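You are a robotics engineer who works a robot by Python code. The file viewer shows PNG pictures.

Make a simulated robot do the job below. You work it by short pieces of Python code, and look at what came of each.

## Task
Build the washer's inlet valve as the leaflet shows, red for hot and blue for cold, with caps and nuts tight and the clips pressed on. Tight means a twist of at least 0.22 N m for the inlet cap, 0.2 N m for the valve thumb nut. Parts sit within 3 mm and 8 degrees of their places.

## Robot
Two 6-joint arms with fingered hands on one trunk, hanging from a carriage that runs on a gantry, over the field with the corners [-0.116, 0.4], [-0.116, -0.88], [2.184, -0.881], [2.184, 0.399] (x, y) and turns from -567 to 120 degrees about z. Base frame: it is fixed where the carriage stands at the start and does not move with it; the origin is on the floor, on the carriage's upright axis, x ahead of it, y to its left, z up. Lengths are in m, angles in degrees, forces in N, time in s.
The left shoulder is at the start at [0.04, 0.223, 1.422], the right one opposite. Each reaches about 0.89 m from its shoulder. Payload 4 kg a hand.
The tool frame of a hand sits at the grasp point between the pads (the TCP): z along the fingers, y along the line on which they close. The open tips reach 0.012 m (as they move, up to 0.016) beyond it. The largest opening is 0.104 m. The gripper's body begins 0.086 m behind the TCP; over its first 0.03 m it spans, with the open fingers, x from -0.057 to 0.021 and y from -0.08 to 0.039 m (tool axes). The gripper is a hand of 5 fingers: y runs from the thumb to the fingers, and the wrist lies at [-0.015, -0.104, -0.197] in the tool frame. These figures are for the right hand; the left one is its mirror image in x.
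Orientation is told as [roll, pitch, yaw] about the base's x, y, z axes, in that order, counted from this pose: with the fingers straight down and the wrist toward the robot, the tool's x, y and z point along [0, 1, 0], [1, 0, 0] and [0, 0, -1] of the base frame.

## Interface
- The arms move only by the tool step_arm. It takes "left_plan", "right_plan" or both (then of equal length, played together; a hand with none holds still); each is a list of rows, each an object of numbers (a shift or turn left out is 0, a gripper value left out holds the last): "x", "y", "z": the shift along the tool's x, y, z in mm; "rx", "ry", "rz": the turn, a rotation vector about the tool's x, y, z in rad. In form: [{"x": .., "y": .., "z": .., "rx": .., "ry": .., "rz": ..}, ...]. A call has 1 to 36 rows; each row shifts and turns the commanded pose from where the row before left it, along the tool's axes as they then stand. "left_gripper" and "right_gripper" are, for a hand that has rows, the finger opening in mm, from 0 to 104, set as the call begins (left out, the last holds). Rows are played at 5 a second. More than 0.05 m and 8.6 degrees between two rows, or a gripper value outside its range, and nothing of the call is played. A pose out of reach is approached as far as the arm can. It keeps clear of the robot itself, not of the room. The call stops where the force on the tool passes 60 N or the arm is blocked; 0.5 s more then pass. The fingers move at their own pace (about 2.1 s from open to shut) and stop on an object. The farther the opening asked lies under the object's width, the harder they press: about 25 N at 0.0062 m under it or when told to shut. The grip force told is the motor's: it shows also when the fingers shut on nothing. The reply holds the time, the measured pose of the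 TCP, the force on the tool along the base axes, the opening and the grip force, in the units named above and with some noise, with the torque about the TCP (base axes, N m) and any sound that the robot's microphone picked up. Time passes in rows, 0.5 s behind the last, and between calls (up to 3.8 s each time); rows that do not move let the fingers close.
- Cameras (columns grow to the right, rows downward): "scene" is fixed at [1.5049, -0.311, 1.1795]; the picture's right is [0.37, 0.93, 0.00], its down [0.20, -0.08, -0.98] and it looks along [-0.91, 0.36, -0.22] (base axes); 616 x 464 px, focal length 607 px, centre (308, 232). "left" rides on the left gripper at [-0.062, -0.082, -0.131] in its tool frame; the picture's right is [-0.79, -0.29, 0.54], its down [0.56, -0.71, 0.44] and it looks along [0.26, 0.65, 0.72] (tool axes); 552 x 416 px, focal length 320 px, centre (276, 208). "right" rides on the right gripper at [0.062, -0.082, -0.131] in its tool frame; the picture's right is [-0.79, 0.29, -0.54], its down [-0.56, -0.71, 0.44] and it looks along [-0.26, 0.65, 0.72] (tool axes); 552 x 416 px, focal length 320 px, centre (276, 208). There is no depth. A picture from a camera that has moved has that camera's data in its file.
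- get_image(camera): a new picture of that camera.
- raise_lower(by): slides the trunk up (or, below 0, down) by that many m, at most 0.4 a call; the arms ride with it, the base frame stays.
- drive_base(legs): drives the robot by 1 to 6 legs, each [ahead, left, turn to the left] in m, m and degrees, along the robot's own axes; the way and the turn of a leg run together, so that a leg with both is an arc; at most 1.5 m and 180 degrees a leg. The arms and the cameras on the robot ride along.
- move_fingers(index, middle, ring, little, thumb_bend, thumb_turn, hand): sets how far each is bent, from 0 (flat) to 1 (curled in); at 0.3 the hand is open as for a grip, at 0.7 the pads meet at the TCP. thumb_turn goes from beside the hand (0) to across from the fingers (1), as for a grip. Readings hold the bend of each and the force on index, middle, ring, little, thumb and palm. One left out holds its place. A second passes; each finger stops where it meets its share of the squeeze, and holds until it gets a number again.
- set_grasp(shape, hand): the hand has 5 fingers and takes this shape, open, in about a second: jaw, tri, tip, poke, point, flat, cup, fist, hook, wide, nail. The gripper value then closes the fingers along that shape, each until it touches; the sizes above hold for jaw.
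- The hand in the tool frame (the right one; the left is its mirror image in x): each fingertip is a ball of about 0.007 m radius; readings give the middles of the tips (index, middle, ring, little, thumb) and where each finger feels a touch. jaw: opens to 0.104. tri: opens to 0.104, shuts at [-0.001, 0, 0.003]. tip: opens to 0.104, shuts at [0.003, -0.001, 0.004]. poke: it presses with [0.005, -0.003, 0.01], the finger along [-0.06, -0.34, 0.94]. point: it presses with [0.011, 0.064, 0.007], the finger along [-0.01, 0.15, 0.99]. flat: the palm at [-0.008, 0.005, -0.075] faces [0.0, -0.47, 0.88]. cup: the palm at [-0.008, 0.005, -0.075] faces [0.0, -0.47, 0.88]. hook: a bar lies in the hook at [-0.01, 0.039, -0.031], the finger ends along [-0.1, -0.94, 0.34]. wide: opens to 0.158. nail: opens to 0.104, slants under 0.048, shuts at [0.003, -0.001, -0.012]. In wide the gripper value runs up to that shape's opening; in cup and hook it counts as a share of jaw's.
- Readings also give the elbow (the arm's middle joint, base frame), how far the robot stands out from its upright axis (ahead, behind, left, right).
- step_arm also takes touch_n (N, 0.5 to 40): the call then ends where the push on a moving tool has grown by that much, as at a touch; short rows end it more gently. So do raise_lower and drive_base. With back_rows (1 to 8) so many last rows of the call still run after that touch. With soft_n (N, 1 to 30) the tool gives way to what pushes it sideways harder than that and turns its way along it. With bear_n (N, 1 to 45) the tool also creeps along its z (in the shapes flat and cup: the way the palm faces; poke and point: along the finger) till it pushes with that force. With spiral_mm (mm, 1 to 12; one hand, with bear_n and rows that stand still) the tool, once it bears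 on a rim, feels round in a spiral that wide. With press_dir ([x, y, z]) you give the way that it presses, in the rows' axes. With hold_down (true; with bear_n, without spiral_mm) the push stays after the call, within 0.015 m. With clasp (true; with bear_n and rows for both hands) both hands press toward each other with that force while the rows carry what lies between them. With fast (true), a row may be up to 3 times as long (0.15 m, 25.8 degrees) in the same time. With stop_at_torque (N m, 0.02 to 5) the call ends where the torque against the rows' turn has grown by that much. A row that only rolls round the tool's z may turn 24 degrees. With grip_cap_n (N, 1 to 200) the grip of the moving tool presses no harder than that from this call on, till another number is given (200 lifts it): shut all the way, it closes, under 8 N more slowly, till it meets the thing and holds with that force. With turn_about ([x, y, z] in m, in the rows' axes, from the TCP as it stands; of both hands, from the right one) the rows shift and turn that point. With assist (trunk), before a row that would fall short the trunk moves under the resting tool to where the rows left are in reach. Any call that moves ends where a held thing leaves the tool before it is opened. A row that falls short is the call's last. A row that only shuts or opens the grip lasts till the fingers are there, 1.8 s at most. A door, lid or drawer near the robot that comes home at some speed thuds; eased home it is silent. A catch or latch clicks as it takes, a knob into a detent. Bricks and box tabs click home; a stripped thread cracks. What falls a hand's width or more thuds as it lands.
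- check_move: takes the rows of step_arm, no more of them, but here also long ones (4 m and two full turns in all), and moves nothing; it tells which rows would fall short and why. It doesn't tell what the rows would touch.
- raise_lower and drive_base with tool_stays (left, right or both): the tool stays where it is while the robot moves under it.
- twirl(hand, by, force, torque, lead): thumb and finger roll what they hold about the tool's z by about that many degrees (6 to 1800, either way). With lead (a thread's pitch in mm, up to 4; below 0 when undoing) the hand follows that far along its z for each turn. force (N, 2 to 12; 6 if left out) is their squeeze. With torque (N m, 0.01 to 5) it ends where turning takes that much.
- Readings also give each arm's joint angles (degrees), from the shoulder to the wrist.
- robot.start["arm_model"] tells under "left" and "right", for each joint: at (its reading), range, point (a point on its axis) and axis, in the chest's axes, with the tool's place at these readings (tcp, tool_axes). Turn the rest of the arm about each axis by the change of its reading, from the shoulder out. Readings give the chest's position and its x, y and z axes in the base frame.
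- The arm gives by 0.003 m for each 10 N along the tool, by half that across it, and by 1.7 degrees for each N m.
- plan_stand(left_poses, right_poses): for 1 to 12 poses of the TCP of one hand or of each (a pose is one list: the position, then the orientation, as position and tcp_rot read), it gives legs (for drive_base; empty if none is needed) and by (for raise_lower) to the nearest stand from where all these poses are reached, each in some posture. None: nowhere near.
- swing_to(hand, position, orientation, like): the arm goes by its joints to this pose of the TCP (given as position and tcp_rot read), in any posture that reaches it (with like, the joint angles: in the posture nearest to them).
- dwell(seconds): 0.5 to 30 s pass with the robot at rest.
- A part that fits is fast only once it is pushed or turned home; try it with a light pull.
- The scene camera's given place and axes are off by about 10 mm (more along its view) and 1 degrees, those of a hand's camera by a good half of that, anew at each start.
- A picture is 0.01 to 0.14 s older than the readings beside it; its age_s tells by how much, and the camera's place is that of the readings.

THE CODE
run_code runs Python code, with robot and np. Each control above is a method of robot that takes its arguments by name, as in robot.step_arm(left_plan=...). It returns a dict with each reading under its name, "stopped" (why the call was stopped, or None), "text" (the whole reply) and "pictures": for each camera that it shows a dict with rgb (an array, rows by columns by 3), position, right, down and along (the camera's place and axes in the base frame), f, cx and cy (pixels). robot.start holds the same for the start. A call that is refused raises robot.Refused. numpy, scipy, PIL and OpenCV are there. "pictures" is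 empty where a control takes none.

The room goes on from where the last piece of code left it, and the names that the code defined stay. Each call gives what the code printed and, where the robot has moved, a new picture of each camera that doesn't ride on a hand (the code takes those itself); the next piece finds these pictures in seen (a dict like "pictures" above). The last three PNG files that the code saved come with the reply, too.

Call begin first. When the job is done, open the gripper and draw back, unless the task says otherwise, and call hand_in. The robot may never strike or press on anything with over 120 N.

Request:
begin()

```text
The code runs in /workdir/runs/start0.
t: 0.0
left_position: [0.5249, 0.3356, 1.209]
left_tcp_rot: [0.1, 0.0, 0.0]
left_ft_force: [0.0, -0.4, -0.1]
left_wrist_torque: [-0.03, 0.0, 0.0]
left_width: 0.1038
left_gripper_force: 0.0
left_shape: jaw
left_bend: [0.3, 0.3, 0.3, 0.3, 0.3, 0.98]
left_finger forces: [0.0, 0.1, 0.0, 0.1, 0.0, 0.1]
left_fingertips: [[-0.0107, 0.0577, 0.0026], [0.009, 0.0587, 0.0034], [0.0306, 0.059, -0.0003], [0.0548, 0.0557, -0.0183], [-0.0005, -0.0596, 0.0026]]
left_joint angles: [29.6, 18.0, 0.0, 120.4, 19.3, -111.5, 9.7]
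left_elbow: [0.2269, 0.3287, 1.155]
right_position: [0.625, -0.1656, 0.9807]
right_tcp_rot: [0.0, 0.0, 0.1]
right_ft_force: [-0.1, -0.2, 0.8]
right_wrist_torque: [0.01, 0.02, 0.0]
right_width: 0.1036
right_gripper_force: 0.1
right_shape: jaw
right_bend: [0.3, 0.3, 0.3, 0.3, 0.3, 0.98]
right_finger forces: [0.0, 0.0, 0.0, 0.0, 0.0, 0.0]
right_fingertips: [[0.0098, 0.0577, 0.0031], [-0.0105, 0.0588, 0.0039], [-0.0308, 0.0594, 0.0006], [-0.0551, 0.0551, -0.0176], [-0.0005, -0.0589, 0.0025]]
right_joint angles: [25.5, -13.8, 0.0, 77.5, -14.8, -66.4, 3.2]
right_elbow: [0.2113, -0.1423, 1.1361]
trunk travel left (down, up): [-0.675, 0.125]
robot x, y, heading: [-0.0001, 0.0012, 0.0]
stands out: [0.701, 0.094, 0.398, 0.29]
chest position: [0.0006, -0.0005, 1.4232]
chest axes: [[1.0, 0.0, 0.0], [0.0, 1.0, 0.0], [0.0, 0.0, 1.0]]
at 0 s; pictures: scene
```

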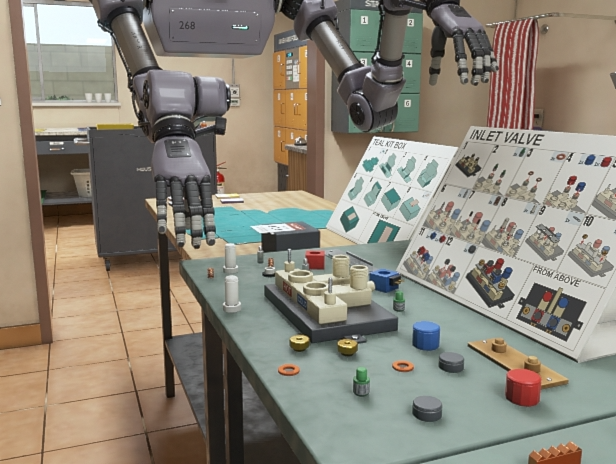

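```python
import numpy as np, cv2, json
from PIL import Image
print(robot.start.keys())
for k,v in robot.start.items():
    if k not in ('pictures','text'): print(k, v)
def save(p,name,scale=1):
    im=Image.fromarray(p['rgb'])
    if scale!=1: im=im.resize((int(im.width*scale),int(im.height*scale)),Image.LANCZOS)
    im.save(name)
r=robot.get_image(camera='left'); print(r.keys()); print({k:v for k,v in r['pictures']['left'].items() if k!='rgb'})
save(r['pictures']['left'],'l.png',2)
r=robot.get_image(camera='right'); save(r['pictures']['right'],'r.png',2)
r=robot.get_image(camera='scene'); save(r['pictures']['scene'],'s.png',2.5)
```

```text
dict_keys(['stopped', 'text', 't', 'left_position', 'left_tcp_rot', 'left_ft_force', 'left_wrist_torque', 'left_width', 'left_gripper_force', 'left_shape', 'left_bend', 'left_finger forces', 'left_fingertips', 'left_joint angles', 'left_elbow', 'right_position', 'right_tcp_rot', 'right_ft_force', 'right_wrist_torque', 'right_width', 'right_gripper_force', 'right_shape', 'right_bend', 'right_finger forces', 'right_fingertips', 'right_joint angles', 'right_elbow', 'trunk travel left (down, up)', 'robot x, y, heading', 'stands out', 'chest position', 'chest axes', 'pictures', 'arm_model'])
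stopped None
t 0.0
left_position [0.5249, 0.3356, 1.209]
left_tcp_rot [0.1, 0.0, 0.0]
left_ft_force [0.0, -0.4, -0.1]
left_wrist_torque [-0.03, 0.0, 0.0]
left_width 0.1038
left_gripper_force 0.0
left_shape jaw
left_bend [0.3, 0.3, 0.3, 0.3, 0.3, 0.98]
left_finger forces [0.0, 0.1, 0.0, 0.1, 0.0, 0.1]
left_fingertips [[-0.0107, 0.0577, 0.0026], [0.009, 0.0587, 0.0034], [0.0306, 0.059, -0.0003], [0.0548, 0.0557, -0.0183], [-0.0005, -0.0596, 0.0026]]
left_joint angles [29.6, 18.0, 0.0, 120.4, 19.3, -111.5, 9.7]
left_elbow [0.2269, 0.3287, 1.155]
right_position [0.625, -0.1656, 0.9807]
right_tcp_rot [0.0, 0.0, 0.1]
right_ft_force [-0.1, -0.2, 0.8]
right_wrist_torque [0.01, 0.02, 0.0]
right_width 0.1036
right_gripper_force 0.1
right_shape jaw
right_bend [0.3, 0.3, 0.3, 0.3, 0.3, 0.98]
right_finger forces [0.0, 0.0, 0.0, 0.0, 0.0, 0.0]
right_fingertips [[0.0098, 0.0577, 0.0031], [-0.0105, 0.0588, 0.0039], [-0.0308, 0.0594, 0.0006], [-0.0551, 0.0551, -0.0176], [-0.0005, -0.0589, 0.0025]]
right_joint angles [25.5, -13.8, 0.0, 77.5, -14.8, -66.4, 3.2]
right_elbow [0.2113, -0.1423, 1.1361]
trunk travel left (down, up) [-0.675, 0.125]
robot x, y, heading [-0.0001, 0.0012, 0.0]
stands out [0.701, 0.094, 0.398, 0.29]
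chest position [0.0006, -0.0005, 1.4232]
chest axes [[1.0, 0.0, 0.0], [0.0, 1.0, 0.0], [0.0, 0.0, 1.0]]
arm_model {'left': {'at': [29.64, 18.03, 0.0, 120.44, 19.26, -111.54, 9.7], 'range': [[-66.0, 170.0], [-23.0, 147.0], [0.0, 0.0], [2.0, 144.0], [-164.0, 164.0], [-115.0, 115.0], [-172.0, 172.0]], 'point': [[0.04, 0.1523, 0.0], [0.04, 0.223, 0.0], [0.0885, 0.2549, -0.0853], [0.2281, 0.3295, -0.2694], [0.3043, 0.3221, -0.1999], [0.42, 0.3508, -0.0161], [0.4531, 0.3508, -0.06]], 'axis': [[0.0, -1.0, 0.0], [0.8692, 0.0, 0.4945], [0.0, 0.0, 0.0], [0.153, -0.9509, -0.269], [-0.5112, 0.1568, -0.8451], [-0.1346, -0.9857, -0.1014], [-0.6019, 0.0, 0.7986]], 'slides': [False, False, False, False, False, False, False], 'tcp': [0.5245, 0.3358, -0.2133], 'tool_axes': [[0.0001, 1.0, 0.0001], [1.0, -0.0001, 0.0001], [0.0001, 0.0001, -1.0]]}, 'right': {'at': [25.55, -13.8, 0.0, 77.48, -14.77, -66.4, 3.23], 'range': [[-66.0, 170.0], [-23.0, 147.0], [0.0, 0.0], [2.0, 144.0], [-164.0, 164.0], [-115.0, 115.0], [-172.0, 172.0]], 'point': [[0.04, -0.1524, 0.0], [0.04, -0.223, 0.0], [0.0832, -0.1984, -0.0904], [0.2114, -0.1409, -0.2885], [0.3139, -0.1287, -0.2943], [0.5208, -0.1803, -0.2437], [0.5539, -0.1803, -0.2876]], 'axis': [[0.0, -1.0, 0.0], [-0.9022, 0.0, -0.4312], [0.0, 0.0, 0.0], [0.1029, -0.9711, -0.2152], [0.9716, 0.0517, 0.231], [0.0451, -0.9984, 0.0338], [0.6018, 0.0001, -0.7986]], 'slides': [False, False, False, False, False, False, False], 'tcp': [0.6252, -0.1653, -0.441], 'tool_axes': [[-0.0001, 1.0, 0.0001], [1.0, 0.0001, 0.0], [0.0, 0.0001, -1.0]]}}
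dict_keys(['stopped', 'text', 'taken', 'pictures'])
{'position': array([0.4431, 0.2729, 1.3387]), 'right': array([-0.2871, -0.788 , -0.5447]), 'down': array([-0.7055,  0.5586, -0.4362]), 'along': array([ 0.648 ,  0.2591, -0.7162]), 'f': 320.5, 'cx': 276.0, 'cy': 208.0, 'age_s': 0.094}
at 0 s; pictures: l.png, r.png, s.png
```

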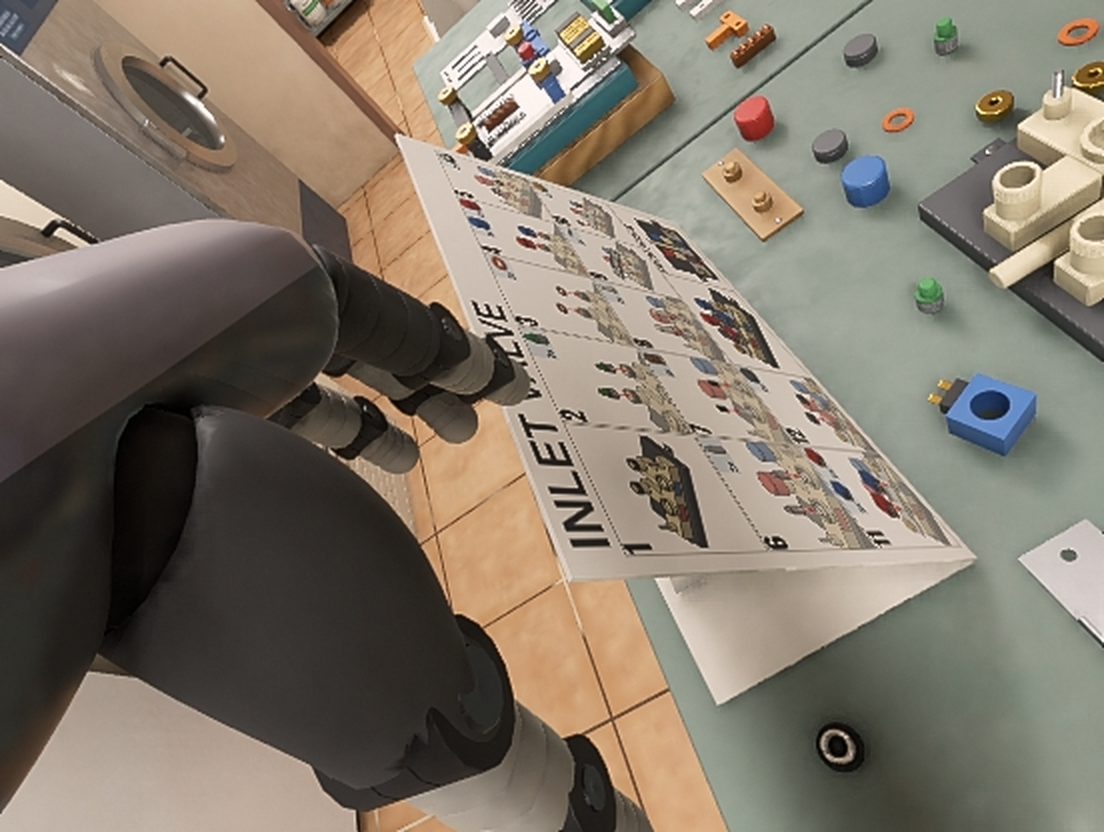

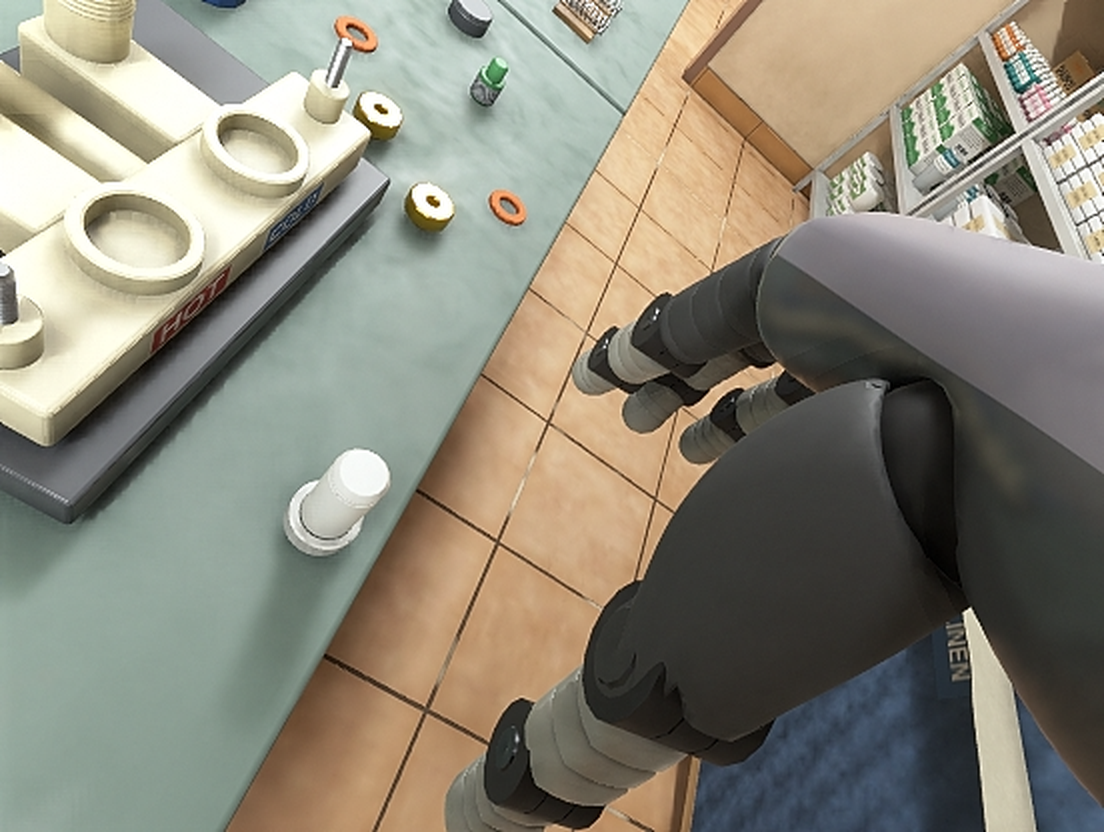

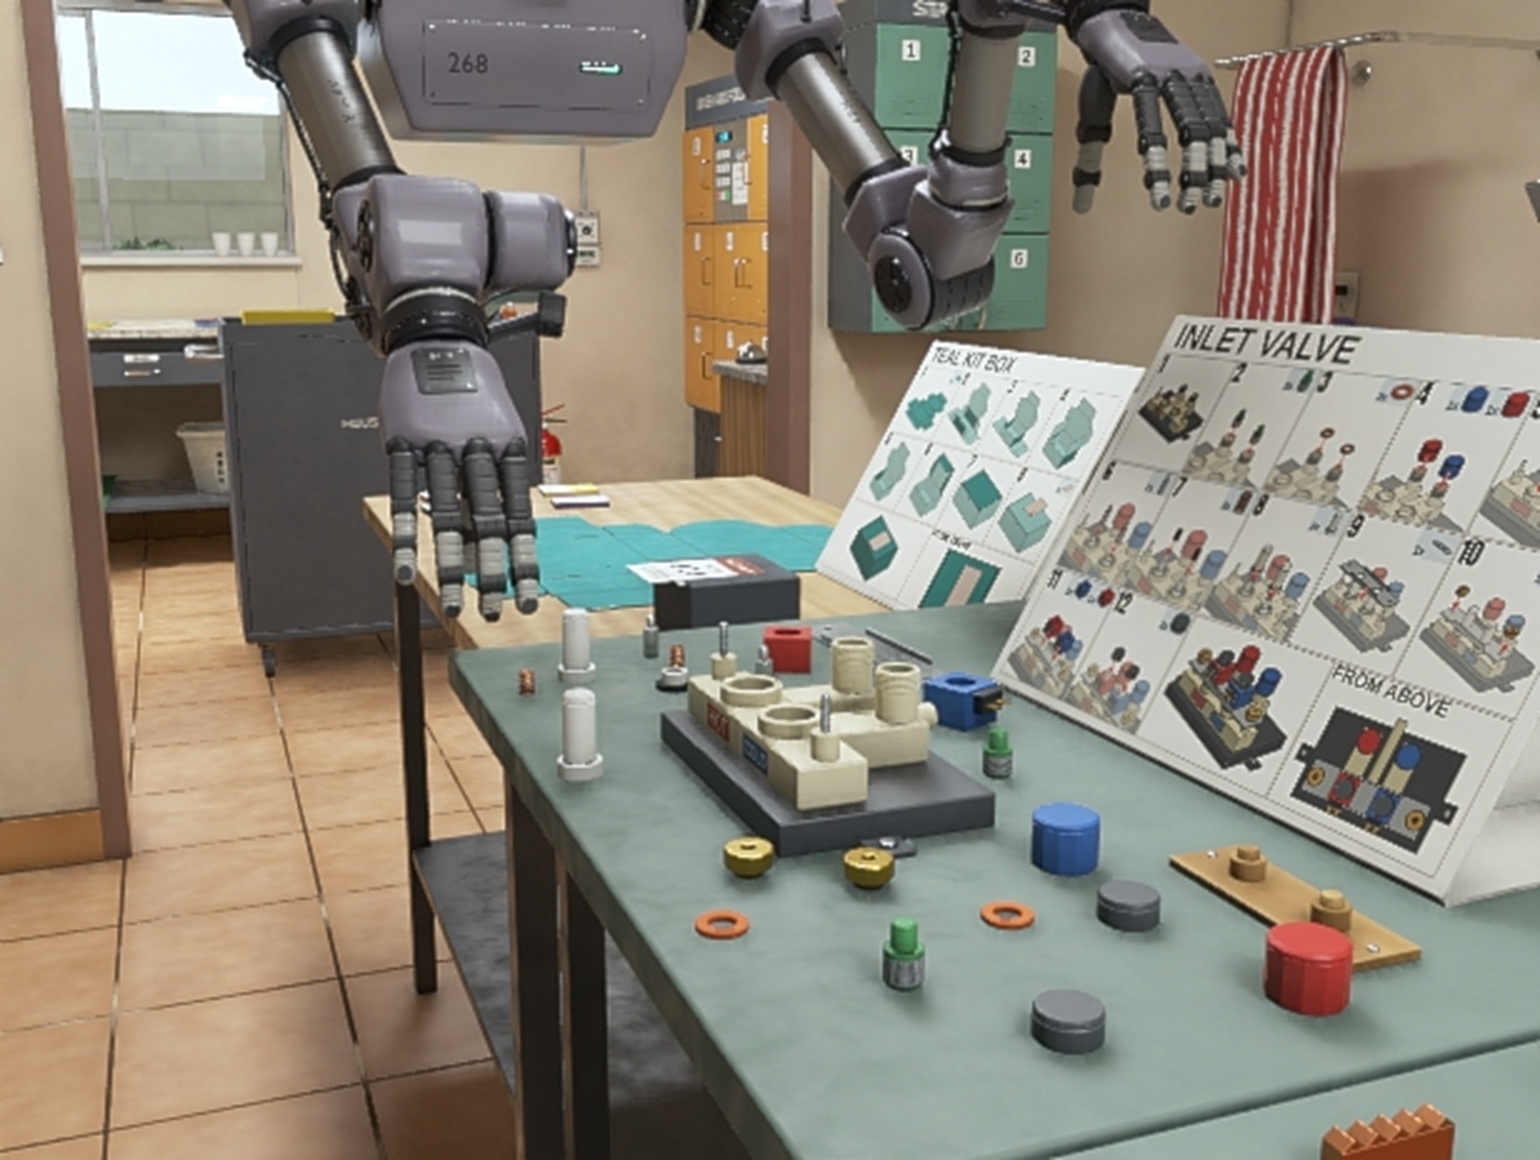

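```python
from scipy.spatial.transform import Rotation as Rot
R0=np.array([[0,1,0],[1,0,0],[0,0,-1.]]).T
def rpy2R(rpy): return Rot.from_euler('xyz',rpy,degrees=True).as_matrix()@R0
def R2rpy(R): return Rot.from_matrix(R@R0.T).as_euler('xyz',degrees=True)
def ray(p,u,v):
    d=np.array(p['along'])+np.array(p['right'])*(u-p['cx'])/p['f']+np.array(p['down'])*(v-p['cy'])/p['f']
    return np.array(p['position']),d/np.linalg.norm(d)
def onz(p,u,v,z):
    o,d=ray(p,u,v); return o+d*(z-o[2])/d[2]
def proj(p,X):
    v=np.array(X)-np.array(p['position']); a=v@np.array(p['along'])
    return np.stack([p['cx']+p['f']*(v@np.array(p['right']))/a, p['cy']+p['f']*(v@np.array(p['down']))/a],-1)
def tri(obs):
    A=np.zeros((3,3));b=np.zeros(3);rs=[ray(*o) for o in obs]
    for o,d in rs:
        M=np.eye(3)-np.outer(d,d);A+=M;b+=M@o
    X=np.linalg.solve(A,b)
    return X,[round(1000*float(np.linalg.norm((np.eye(3)-np.outer(d,d))@(X-o))),1) for o,d in rs]
def img(c): return robot.get_image(camera=c)['pictures'][c]
np.set_printoptions(precision=4,suppress=True,linewidth=160)
L0,Rr0,S0=img('left'),img('right'),img('scene')
print('washer1',tri([(L0,1078/2,32/2),(Rr0,507/2,207/2),(S0,722/2.5,924/2.5)]))
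print('washer2',tri([(L0,898/2,120/2),(Rr0,356/2,34/2),(S0,1007/2.5,915/2.5)]))
print('nut',tri([(L0,994/2,102/2),(Rr0,378/2,108/2),(S0,868/2.5,858/2.5)]))
print('leaf TL',tri([(L0,570/2,580/2),(S0,1178/2.5,316/2.5)]))
print('leaf BL',tri([(L0,975/2,560/2),(S0,990/2.5,678/2.5)]))
for n,(u,v) in dict(leafBR=(1445,903),corner=(455,655),edge=(800,1150),redcap=(1308,1000),spring=(527,692),tube1=(577,678),tube2=(580,772)).items():
    print(n,onz(S0,u/2.5,v/2.5,0.85))
```

```text
washer1 (array([ 0.8837, -0.1017,  0.868 ]), [5.1, 9.3, 13.1])
washer2 (array([0.9284, 0.0276, 0.8669]), [6.6, 5.9, 10.8])
nut (array([ 0.866 , -0.0163,  0.879 ]), [6.5, 6.6, 11.4])
leaf TL (array([0.5668, 0.3773, 1.1219]), [7.2, 7.2])
leaf BL (array([0.568 , 0.2261, 0.8674]), [8.7, 8.7])
leafBR [0.9635 0.2752 0.85  ]
corner [ 0.2995 -0.1073  0.85  ]
edge [ 1.0405 -0.114   0.85  ]
redcap [1.0189 0.1402 0.85  ]
spring [ 0.424  -0.0762  0.85  ]
tube1 [ 0.4014 -0.0319  0.85  ]
tube2 [ 0.6096 -0.0844  0.85  ]
at 0 s; pictures: none, as the robot has not moved
```

```python
ST=dict(robot.start)
def upd(r):
    for k,v in r.items():
        if k not in('pictures',): ST[k]=v
    return r
def pose(h): return np.array(ST[h+'_position'],float), rpy2R(ST[h+'_tcp_rot'])
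def mkrows(p0,Ra,p1,Rb,step=0.04,astep=7.0,n=None):
    rv=Rot.from_matrix(Ra.T@Rb).as_rotvec()
    if n is None: n=max(1,int(np.ceil(np.linalg.norm(p1-p0)/step-1e-9)),int(np.ceil(np.degrees(np.linalg.norm(rv))/astep-1e-9)))
    rows=[]
    for i in range(n):
        Ri=Ra@Rot.from_rotvec(rv*i/n).as_matrix()
        d=Ri.T@((p1-p0)/n)*1000
        rows.append(dict(x=float(d[0]),y=float(d[1]),z=float(d[2]),rx=float(rv[0]/n),ry=float(rv[1]/n),rz=float(rv[2]/n)))
    return rows
def brief(h,r=None):
    r=r or ST
    print(h,'t',r['t'],'p',r[h+'_position'],'rot',r[h+'_tcp_rot'],'F',r[h+'_ft_force'],'w',r[h+'_width'],'g',r[h+'_gripper_force'],'stop',r.get('stopped'))
def step(h,rows,grip=None,**kw):
    a={h+'_plan':rows}
    if grip is not None: a[h+'_gripper']=grip
    a.update(kw)
    return upd(robot.step_arm(**a))
def goto(h,p=None,R=None,grip=None,stp=0.04,astep=7.0,quiet=False,**kw):
    p0,Ra=pose(h)
    p=p0 if p is None else np.array(p,float)
    if R is None: R=Ra
    R=np.array(R,float)
    if R.shape==(3,): R=rpy2R(R)
    rows=mkrows(p0,Ra,p,R,stp,astep)
    for i in range(0,len(rows),36):
        r=step(h,rows[i:i+36],grip,**kw)
        if r['stopped']: break
    if not quiet or r['stopped']: brief(h,r)
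    return r
def check(h,p,R):
    p0,Ra=pose(h); R=np.array(R,float)
    if R.shape==(3,): R=rpy2R(R)
    rows=mkrows(p0,Ra,np.array(p,float),R,0.1,15)
    return robot.check_move(**{h+'_plan':rows})['text']
r=goto('right',[0.50,-0.28,1.2],[0,0,0]); print(r['text'])
print(robot.plan_stand(right_poses=[[0.72,0.02,0.95,0,0,90],[1.0,0.1,0.88,0,0,90],[0.72,0.02,0.95,0,0,150],[0.72,0.02,0.95,0,0,30]],left_poses=[[0.72,0.02,0.95,0,0,90],[0.42,-0.07,0.88,0,0,90]])['text'])
```

```text
right t 0.7 p [0.6148, -0.1726, 0.9994] rot [0.0, 0.0, 0.1] F [-0.7, -0.1, 0.1] w 0.1038 g 0.2 stop None
t: 0.7
left_position: [0.5249, 0.3358, 1.209]
left_tcp_rot: [0.1, 0.0, 0.0]
left_ft_force: [0.6, -0.3, 1.0]
left_wrist_torque: [-0.03, 0.02, 0.0]
left_width: 0.1038
left_gripper_force: 0.0
left_shape: jaw
left_bend: [0.3, 0.3, 0.3, 0.3, 0.3, 0.98]
left_finger forces: [0.0, 0.1, 0.0, 0.0, 0.1, 0.0]
left_fingertips: [[-0.0107, 0.0577, 0.0026], [0.009, 0.0587, 0.0034], [0.0306, 0.059, -0.0003], [0.0548, 0.0557, -0.0183], [-0.0005, -0.0596, 0.0026]]
left_joint angles: [29.6, 18.0, 0.0, 120.4, 19.3, -111.5, 9.7]
left_elbow: [0.2293, 0.3309, 1.1536]
right_position: [0.6148, -0.1726, 0.9994]
right_tcp_rot: [0.0, 0.0, 0.1]
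right_ft_force: [-0.7, -0.1, 0.1]
right_wrist_torque: [-0.01, 0.03, 0.03]
right_width: 0.1038
right_gripper_force: 0.2
right_shape: jaw
right_bend: [0.3, 0.3, 0.3, 0.3, 0.3, 0.98]
right_finger forces: [0.0, 0.0, 0.0, 0.0, 0.0, 0.0]
right_fingertips: [[0.0098, 0.0577, 0.0031], [-0.0105, 0.0588, 0.0039], [-0.0308, 0.0594, 0.0006], [-0.0551, 0.0551, -0.0176], [-0.0005, -0.0589, 0.0025]]
right_joint angles: [24.3, -13.6, 0.0, 83.0, -14.0, -70.5, 1.7]
right_elbow: [0.2046, -0.1454, 1.1294]
right hand out of reach, approached as far as the arm can: row 1 (row 1: the arm would meet the robot's body; short by 0.017 m and 0.0 degrees)
right joints allow a turn about the tool's z of: [0.0, -100.0]
trunk travel left (down, up): [-0.675, 0.125]
robot x, y, heading: [-0.0001, 0.0012, 0.0]
stands out: [0.691, 0.094, 0.398, 0.29]
chest position: [0.0006, -0.0004, 1.4232]
chest axes: [[1.0, 0.0, 0.0], [0.0, 1.0, 0.0001], [0.0, -0.0001, 1.0]]
legs: None
by: None
at 1 s; pictures: scene
```

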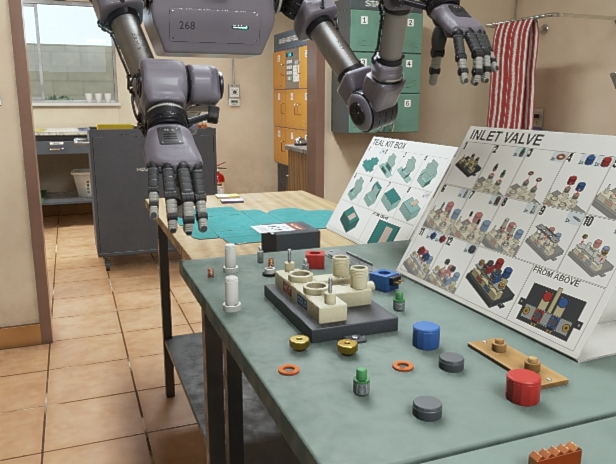

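```python
from scipy.optimize import least_squares
AM=robot.start['arm_model']
def fk(h,q):
    m=AM[h]; T=np.eye(4)
    for i in range(7):
        ax=np.array(m['axis'][i]);
        if np.linalg.norm(ax)<0.5: continue
        ax=ax/np.linalg.norm(ax); pt=np.array(m['point'][i])
        Rm=Rot.from_rotvec(ax*np.radians(q[i]-m['at'][i])).as_matrix()
        Ti=np.eye(4);Ti[:3,:3]=Rm;Ti[:3,3]=pt-Rm@pt
        T=T@Ti
    Rt=np.array(m['tool_axes']).T
    return T[:3,:3]@np.array(m['tcp'])+T[:3,3],T[:3,:3]@Rt
IDX=[0,1,3,4,5,6]
def ik(h,p,R,q0=None):
    m=AM[h]; q0=np.array(m['at'] if q0 is None else q0,float)
    lo=np.array(m['range'])[IDX,0];hi=np.array(m['range'])[IDX,1]
    def f(x):
        q=np.zeros(7);q[IDX]=x;pp,RR=fk(h,q)
        return np.r_[(pp-p)*100,Rot.from_matrix(RR@R.T).as_rotvec()*20]
    s=least_squares(f,np.clip(q0[IDX],lo+.01,hi-.01),bounds=(lo,hi),max_nfev=60)
    q=np.zeros(7);q[IDX]=s.x
    return q,np.linalg.norm(s.fun)
print(fk('right',ST['right_joint angles']))
# workspace in chest frame, fingers down, for yaw values
for z in (-0.45,-0.55):
  for (x,y) in [(0.4,-0.2),(0.5,-0.2),(0.5,-0.1),(0.5,0),(0.5,-0.35),(0.4,0)]:
    out=[]
    for yaw in (-60,-30,0,30,60,90,120):
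        q,e=ik('right',np.array([x,y,z]),rpy2R([0,0,yaw]),AM['right']['at'])
        out.append(f"{yaw}:"+(f"{q[1]:.0f}/{q[3]:.0f}/{q[5]:.0f}" if e<0.05 else '--'))
    print(x,y,z,' '.join(out))
```

```text
(array([ 0.6142, -0.1734, -0.424 ]), array([[-0.001 ,  1.    , -0.0002],
       [ 1.    ,  0.001 ,  0.0009],
       [ 0.0009, -0.0002, -1.    ]]))
0.4 -0.2 -0.45 -60:-- -30:-- 0:-20/123/-73 30:-5/125/-84 60:6/121/-95 90:8/112/-110 120:--
0.5 -0.2 -0.45 -60:-- -30:-22/98/-70 0:-14/106/-73 30:-4/107/-82 60:4/101/-93 90:5/89/-107 120:--
0.5 -0.1 -0.45 -60:-- -30:-- 0:-- 30:-22/103/-79 60:-14/99/-93 90:-10/88/-106 120:--
0.5 0 -0.45 -60:-- -30:-- 0:-- 30:-- 60:-- 90:-- 120:-22/65/-111
0.5 -0.35 -0.45 -60:-1/93/-85 -30:5/102/-76 0:16/106/-72 30:26/103/-74 60:28/92/-86 90:24/78/-105 120:--
0.4 0 -0.45 -60:-- -30:-- 0:-- 30:-- 60:-- 90:-- 120:--
0.4 -0.2 -0.55 -60:-- -30:-22/98/-53 0:-14/106/-55 30:-3/109/-66 60:4/104/-80 90:5/95/-98 120:1/84/-114
0.5 -0.2 -0.55 -60:-19/71/-69 -30:-17/82/-56 0:-11/90/-55 30:-3/91/-65 60:3/84/-79 90:4/70/-93 120:1/50/-104
0.5 -0.1 -0.55 -60:-- -30:-- 0:-- 30:-18/87/-62 60:-11/83/-77 90:-8/70/-91 120:-9/49/-100
0.5 0 -0.55 -60:-- -30:-- 0:-- 30:-- 60:-- 90:-19/63/-84 120:-18/38/-91
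0.5 -0.35 -0.55 -60:-1/76/-69 -30:4/85/-58 0:12/89/-55 30:20/86/-62 60:22/74/-77 90:19/54/-94 120:--
0.4 0 -0.55 -60:-- -30:-- 0:-- 30:-- 60:-- 90:-- 120:--
at 1 s; pictures: none, as the robot has not moved
```

```python
goto('right',[0.58,-0.30,1.02],[0,0,0])
r=goto('right',[0.52,-0.36,1.2],[0,0,0]); print(ST['right_joint angles'])
save(img('right'),'r.png',2)
```

```text
right t 2.0 p [0.5797, -0.3014, 1.0211] rot [0.1, 0.0, 0.1] F [0.6, 1.0, 0.5] w 0.1038 g 0.0 stop None
right t 3.4 p [0.5216, -0.3625, 1.1973] rot [0.0, 0.0, 0.1] F [0.3, 0.1, -0.3] w 0.1038 g 0.0 stop None
[26.2, 25.5, 0.0, 120.1, 26.2, -106.4, 13.0]
at 3 s; pictures: scene, r.png
```

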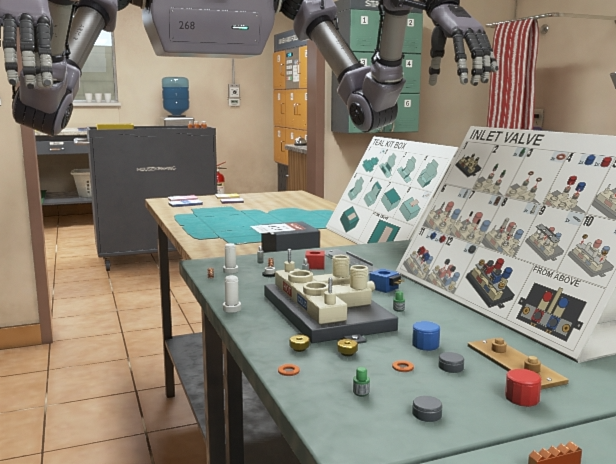

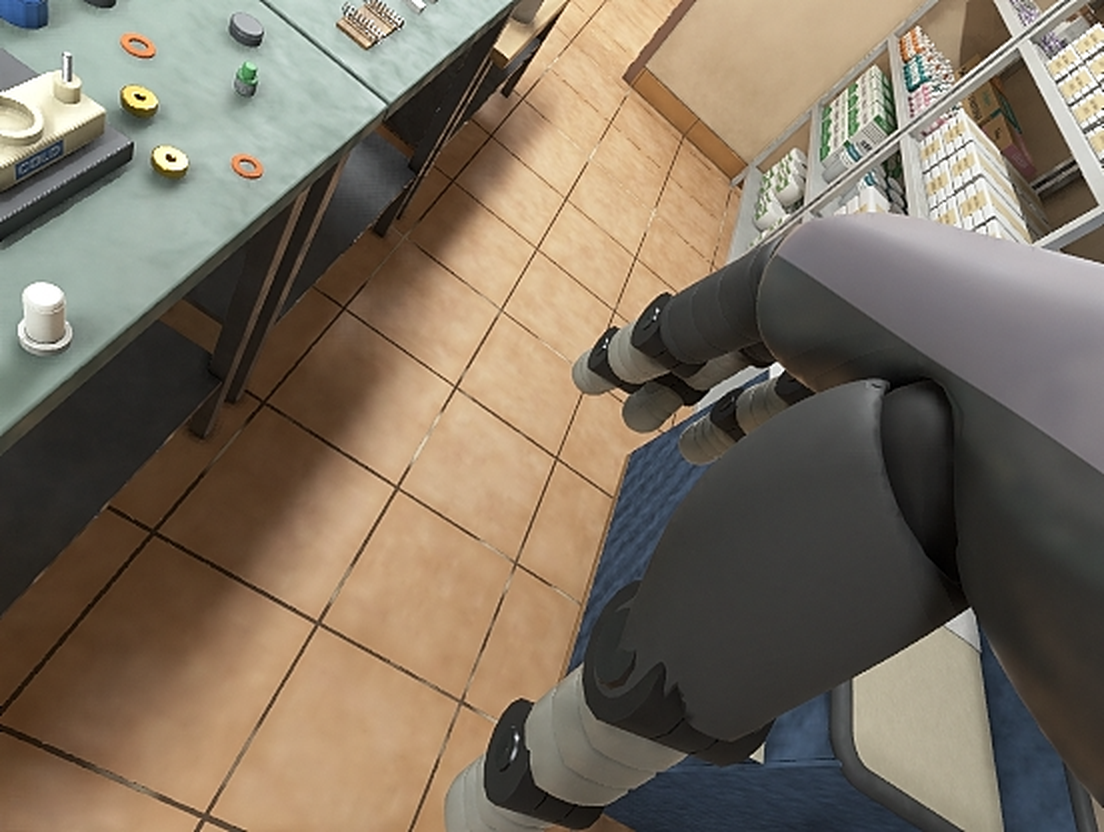

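```python
r=upd(robot.drive_base(legs=[[0.2,-0.35,0],[0,0,90],[-0.15,-0.22,0]]))
print(r['text'])
save(img('right'),'r.png',2);save(img('left'),'l.png',2)
```

```text
t: 11.4
left_position: [0.0889, 0.0293, 1.2096]
left_tcp_rot: [0.0, -0.1, 89.4]
left_ft_force: [0.0, -0.4, 0.5]
left_wrist_torque: [-0.01, 0.01, -0.01]
left_width: 0.1038
left_gripper_force: 0.0
left_shape: jaw
left_bend: [0.3, 0.3, 0.3, 0.3, 0.3, 0.98]
left_finger forces: [0.1, 0.0, 0.1, 0.0, 0.0, 0.0]
left_fingertips: [[-0.0107, 0.0577, 0.0026], [0.009, 0.0587, 0.0034], [0.0306, 0.059, -0.0003], [0.0548, 0.0557, -0.0183], [-0.0005, -0.0596, 0.0026]]
left_joint angles: [29.6, 18.0, 0.0, 120.4, 19.3, -111.5, 9.7]
left_elbow: [0.0925, -0.265, 1.1551]
right_position: [0.7859, 0.0197, 1.1966]
right_tcp_rot: [0.1, 0.0, 89.4]
right_ft_force: [0.0, -0.1, -0.2]
right_wrist_torque: [-0.01, 0.0, 0.01]
right_width: 0.1038
right_gripper_force: 0.1
right_shape: jaw
right_bend: [0.3, 0.3, 0.3, 0.3, 0.3, 0.98]
right_finger forces: [0.1, 0.1, 0.1, 0.0, 0.1, 0.0]
right_fingertips: [[0.0098, 0.0577, 0.0031], [-0.0105, 0.0588, 0.0039], [-0.0308, 0.0594, 0.0006], [-0.0551, 0.0551, -0.0176], [-0.0005, -0.0589, 0.0025]]
right_joint angles: [26.2, 25.5, 0.0, 120.1, 26.2, -106.4, 13.0]
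right_elbow: [0.7913, -0.2995, 1.1558]
trunk travel left (down, up): [-0.675, 0.125]
robot x, y, heading: [0.4226, -0.4983, 89.5]
stands out: [0.6, 0.094, 0.398, 0.441]
chest position: [0.4185, -0.4989, 1.4222]
chest axes: [[0.0111, 0.9999, 0.0], [-0.9999, 0.0111, -0.0001], [-0.0001, 0.0, 1.0]]
at 11 s; pictures: scene, r.png, l.png
```

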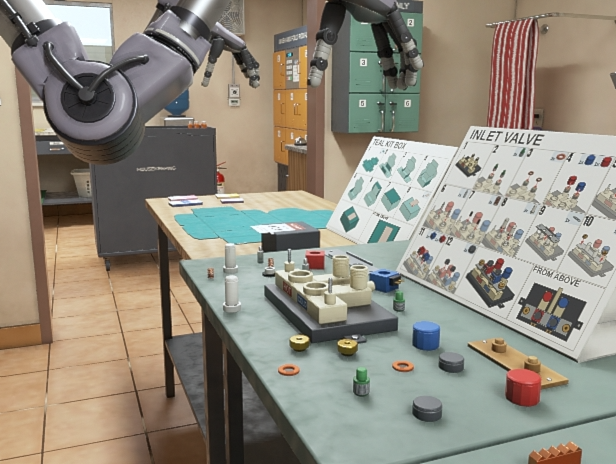

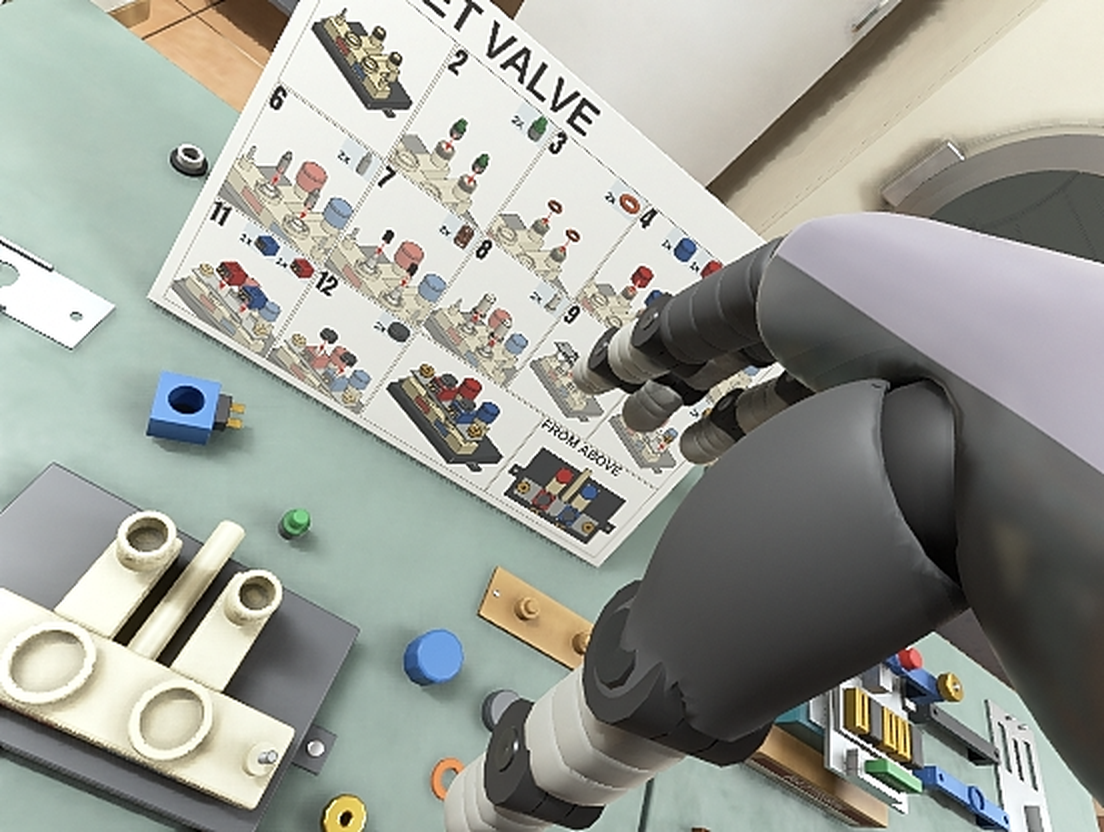

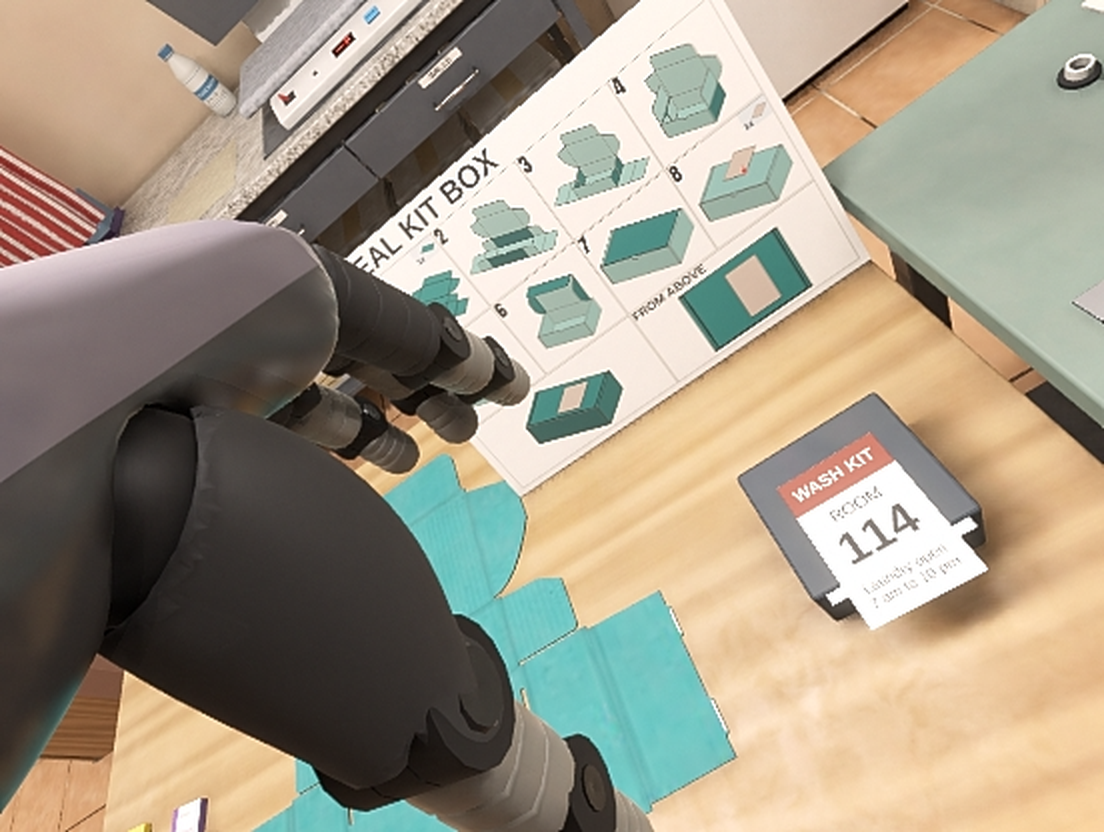

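```python
CAM={'right':np.array([0.062,-0.082,-0.131]),'left':np.array([-0.062,-0.082,-0.131])}
def rect(p,O,ex,ey,W,H,ppm):
    # O: top-left corner, ex: right, ey: down; W,H in m
    xs=np.arange(int(W*ppm))/ppm; ys=np.arange(int(H*ppm))/ppm
    X=np.array(O)[None,None]+xs[None,:,None]*np.array(ex)+ys[:,None,None]*np.array(ey)
    uv=proj(p,X).astype(np.float32)
    return cv2.remap(p['rgb'],uv[...,0]-0.5,uv[...,1]-0.5,cv2.INTER_CUBIC)
P1=img('right')
print(tri([(P1,148/2,297/2),(L0,975/2,560/2),(S0,990/2.5,678/2.5)]))
print(tri([(P1,598/2,567/2),(S0,1445/2.5,903/2.5)]))
Rv=Rot.from_euler('x',25,degrees=True).as_matrix()@rpy2R([0,0,90])
vd=np.array([0.143,0.612,0.897]);vd/=np.linalg.norm(vd)
def viewpose(T,d,R,h='right'):
    v=vd*np.array([1 if h=='right' else -1,1,1])
    return np.array(T)-d*(R@v)-R@CAM[h]
for T in ([0.68,0.33,1.04],[0.86,0.33,1.04],[0.68,0.27,0.95],[0.86,0.27,0.95]):
    p=viewpose(T,0.24,Rv); print(p, check('right',p,Rv))
```

```text
(array([0.5663, 0.2249, 0.8666]), [3.9, 6.9, 10.6])
(array([0.9933, 0.2371, 0.8658]), [5.5, 5.5])
[0.7733 0.2551 1.0774] every row is in reach
right fingertips at the last pose, as now bent (base frame): [[0.763, 0.308, 1.099], [0.784, 0.31, 1.099], [0.805, 0.308, 1.103], [0.829, 0.297, 1.117], [0.774, 0.202, 1.051]]
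[0.9533 0.2551 1.0774] every row is in reach
right fingertips at the last pose, as now bent (base frame): [[0.943, 0.308, 1.1], [0.964, 0.31, 1.099], [0.985, 0.308, 1.103], [1.009, 0.297, 1.118], [0.954, 0.202, 1.051]]
[0.7733 0.1951 0.9874] every row is in reach
right fingertips at the last pose, as now bent (base frame): [[0.763, 0.249, 1.009], [0.784, 0.25, 1.009], [0.805, 0.248, 1.013], [0.829, 0.237, 1.027], [0.774, 0.142, 0.961]]
[0.9533 0.1951 0.9874] every row is in reach
right fingertips at the last pose, as now bent (base frame): [[0.943, 0.248, 1.01], [0.964, 0.25, 1.009], [0.985, 0.248, 1.013], [1.009, 0.237, 1.028], [0.954, 0.142, 0.961]]
at 11 s; pictures: scene
```

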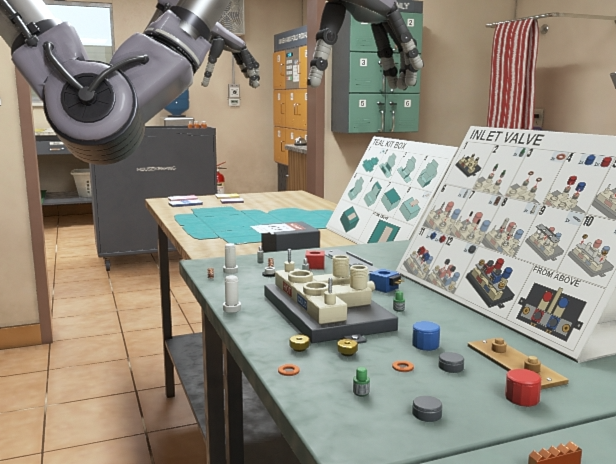

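```python
BL=np.array([0.566,0.225,0.867]);BR=np.array([0.993,0.233,0.867]);TL=np.array([0.566,0.377,1.122])
ex=(BR-BL)/np.linalg.norm(BR-BL);ey=(BL-TL)/np.linalg.norm(BL-TL)
goto('right',[0.77,0.15,1.15],Rv)
LP=[]
for T in ([0.66,0.33,1.04],[0.86,0.33,1.04]):
    goto('right',viewpose(T,0.24,Rv),Rv); LP.append(img('right'))
Image.fromarray(rect(LP[0],TL-0.01*ex,ex,ey,0.27,0.22,5000)).save('a.png')
Image.fromarray(rect(LP[1],TL+0.17*ex,ex,ey,0.27,0.22,5000)).save('b.png')
```

```text
right t 12.8 p [0.7732, 0.1482, 1.1508] rot [-0.2, -25.0, 90.1] F [0.3, 0.4, 0.6] w 0.1039 g 0.1 stop None
right t 14.2 p [0.7512, 0.2548, 1.0776] rot [-0.1, -24.9, 90.1] F [-0.2, 0.3, 0.4] w 0.1039 g 0.1 stop None
right t 16.2 p [0.9539, 0.2573, 1.0763] rot [0.3, -25.2, 89.8] F [-0.1, -1.2, 0.2] w 0.1039 g 0.1 stop None
at 16 s; pictures: scene, a.png, b.png
```

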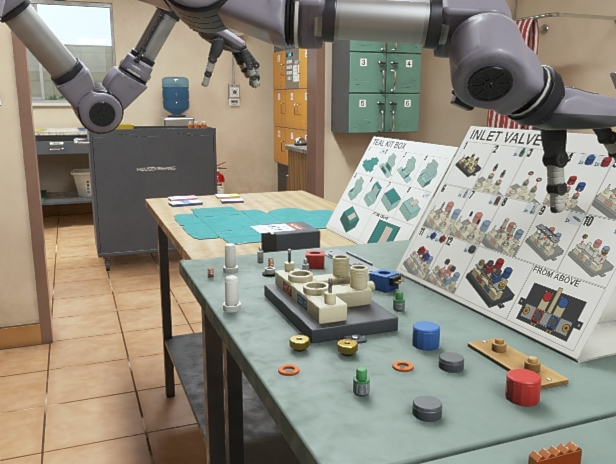

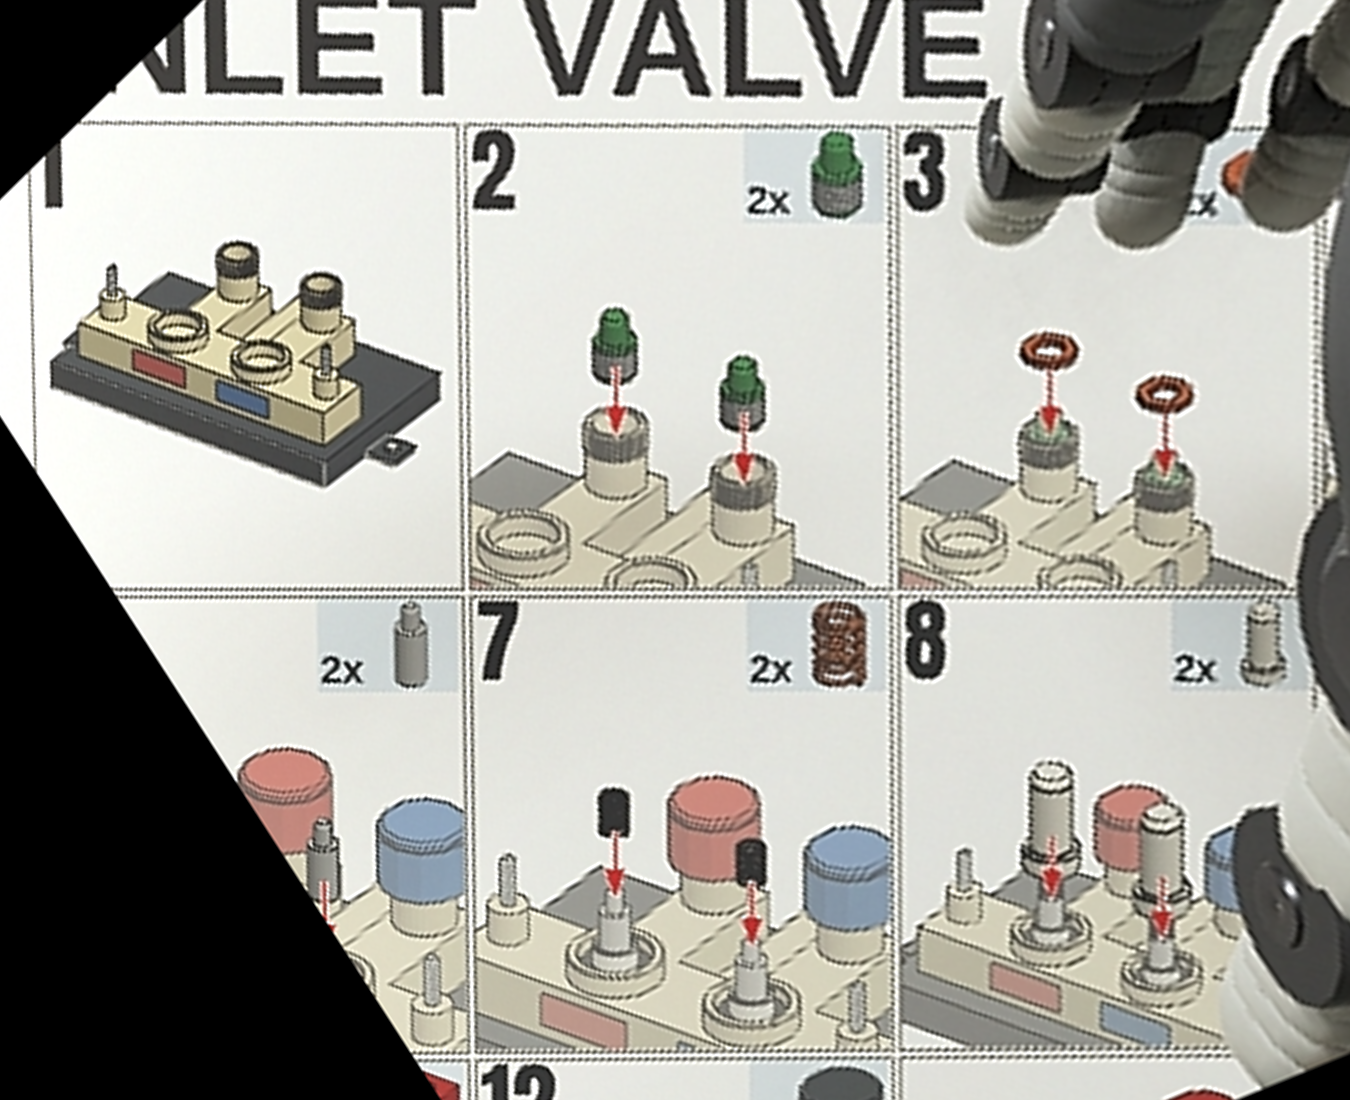

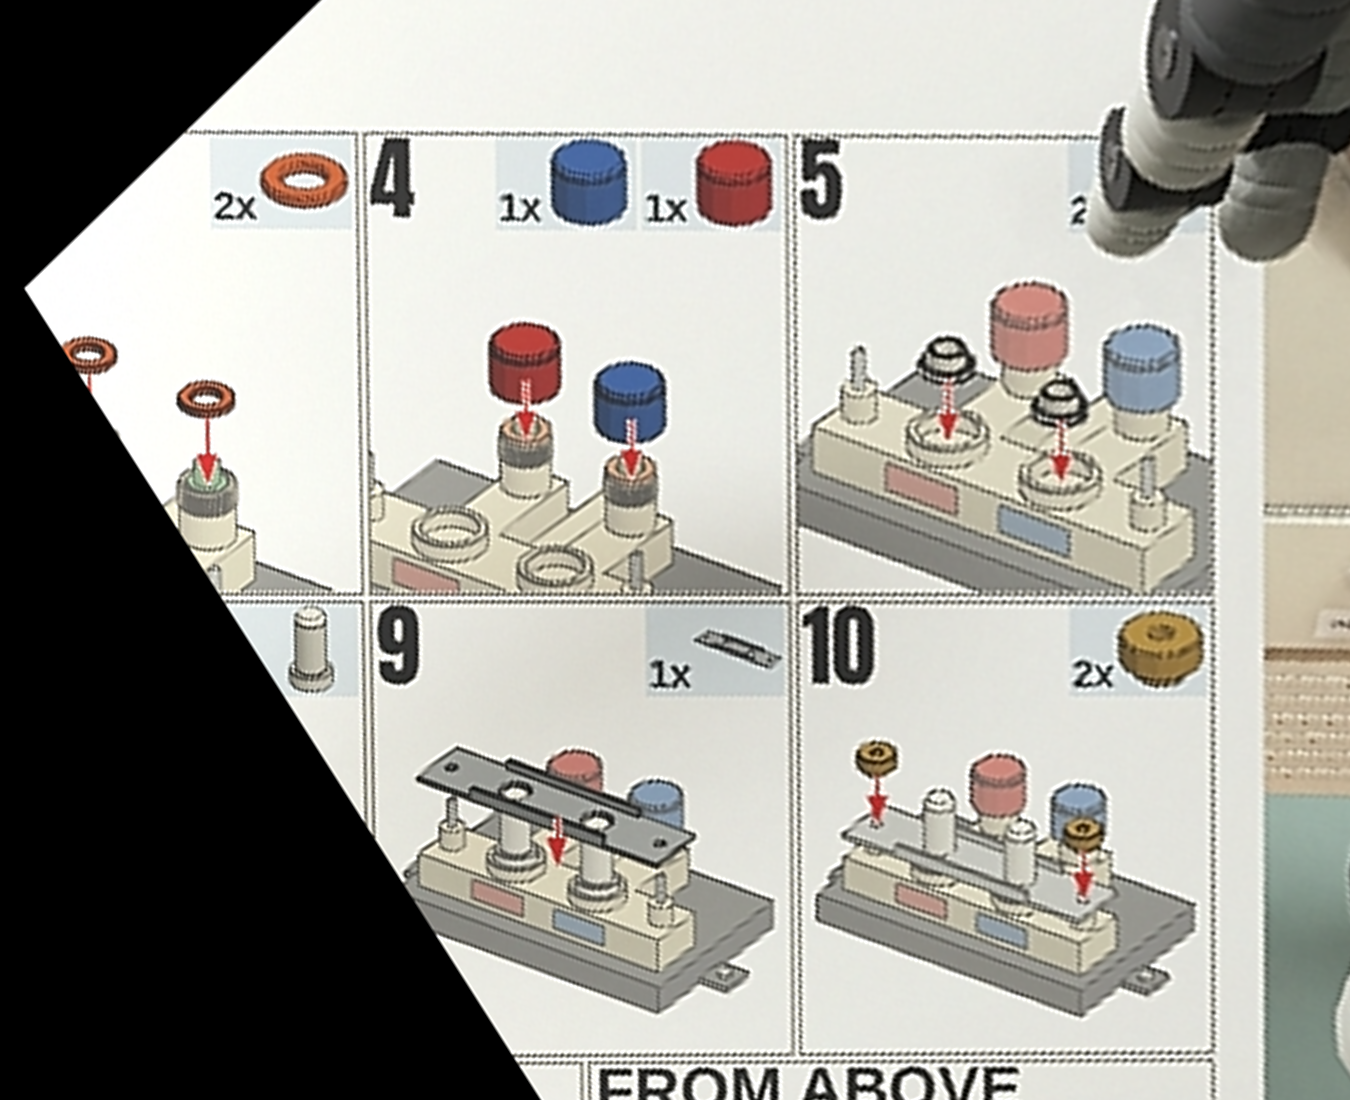

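```python
for T in ([0.86,0.265,0.95],[0.63,0.265,0.955]):
    goto('right',viewpose(T,0.24,Rv),Rv); LP.append(img('right'))
Image.fromarray(rect(LP[3],TL-0.01*ex+0.1*ey,ex,ey,0.27,0.21,5000)).save('a.png')
Image.fromarray(rect(LP[2],TL+0.17*ex+0.1*ey,ex,ey,0.27,0.21,5000)).save('b.png')
```

```text
right t 17.3 p [0.9526, 0.1893, 0.9881] rot [0.2, -24.9, 90.0] F [0.3, 0.2, 0.5] w 0.1039 g 0.0 stop None
right t 19.0 p [0.7228, 0.1901, 0.9904] rot [-0.1, -25.2, 90.0] F [1.1, -0.1, 0.0] w 0.1039 g 0.1 stop None
at 19 s; pictures: scene, a.png, b.png
```

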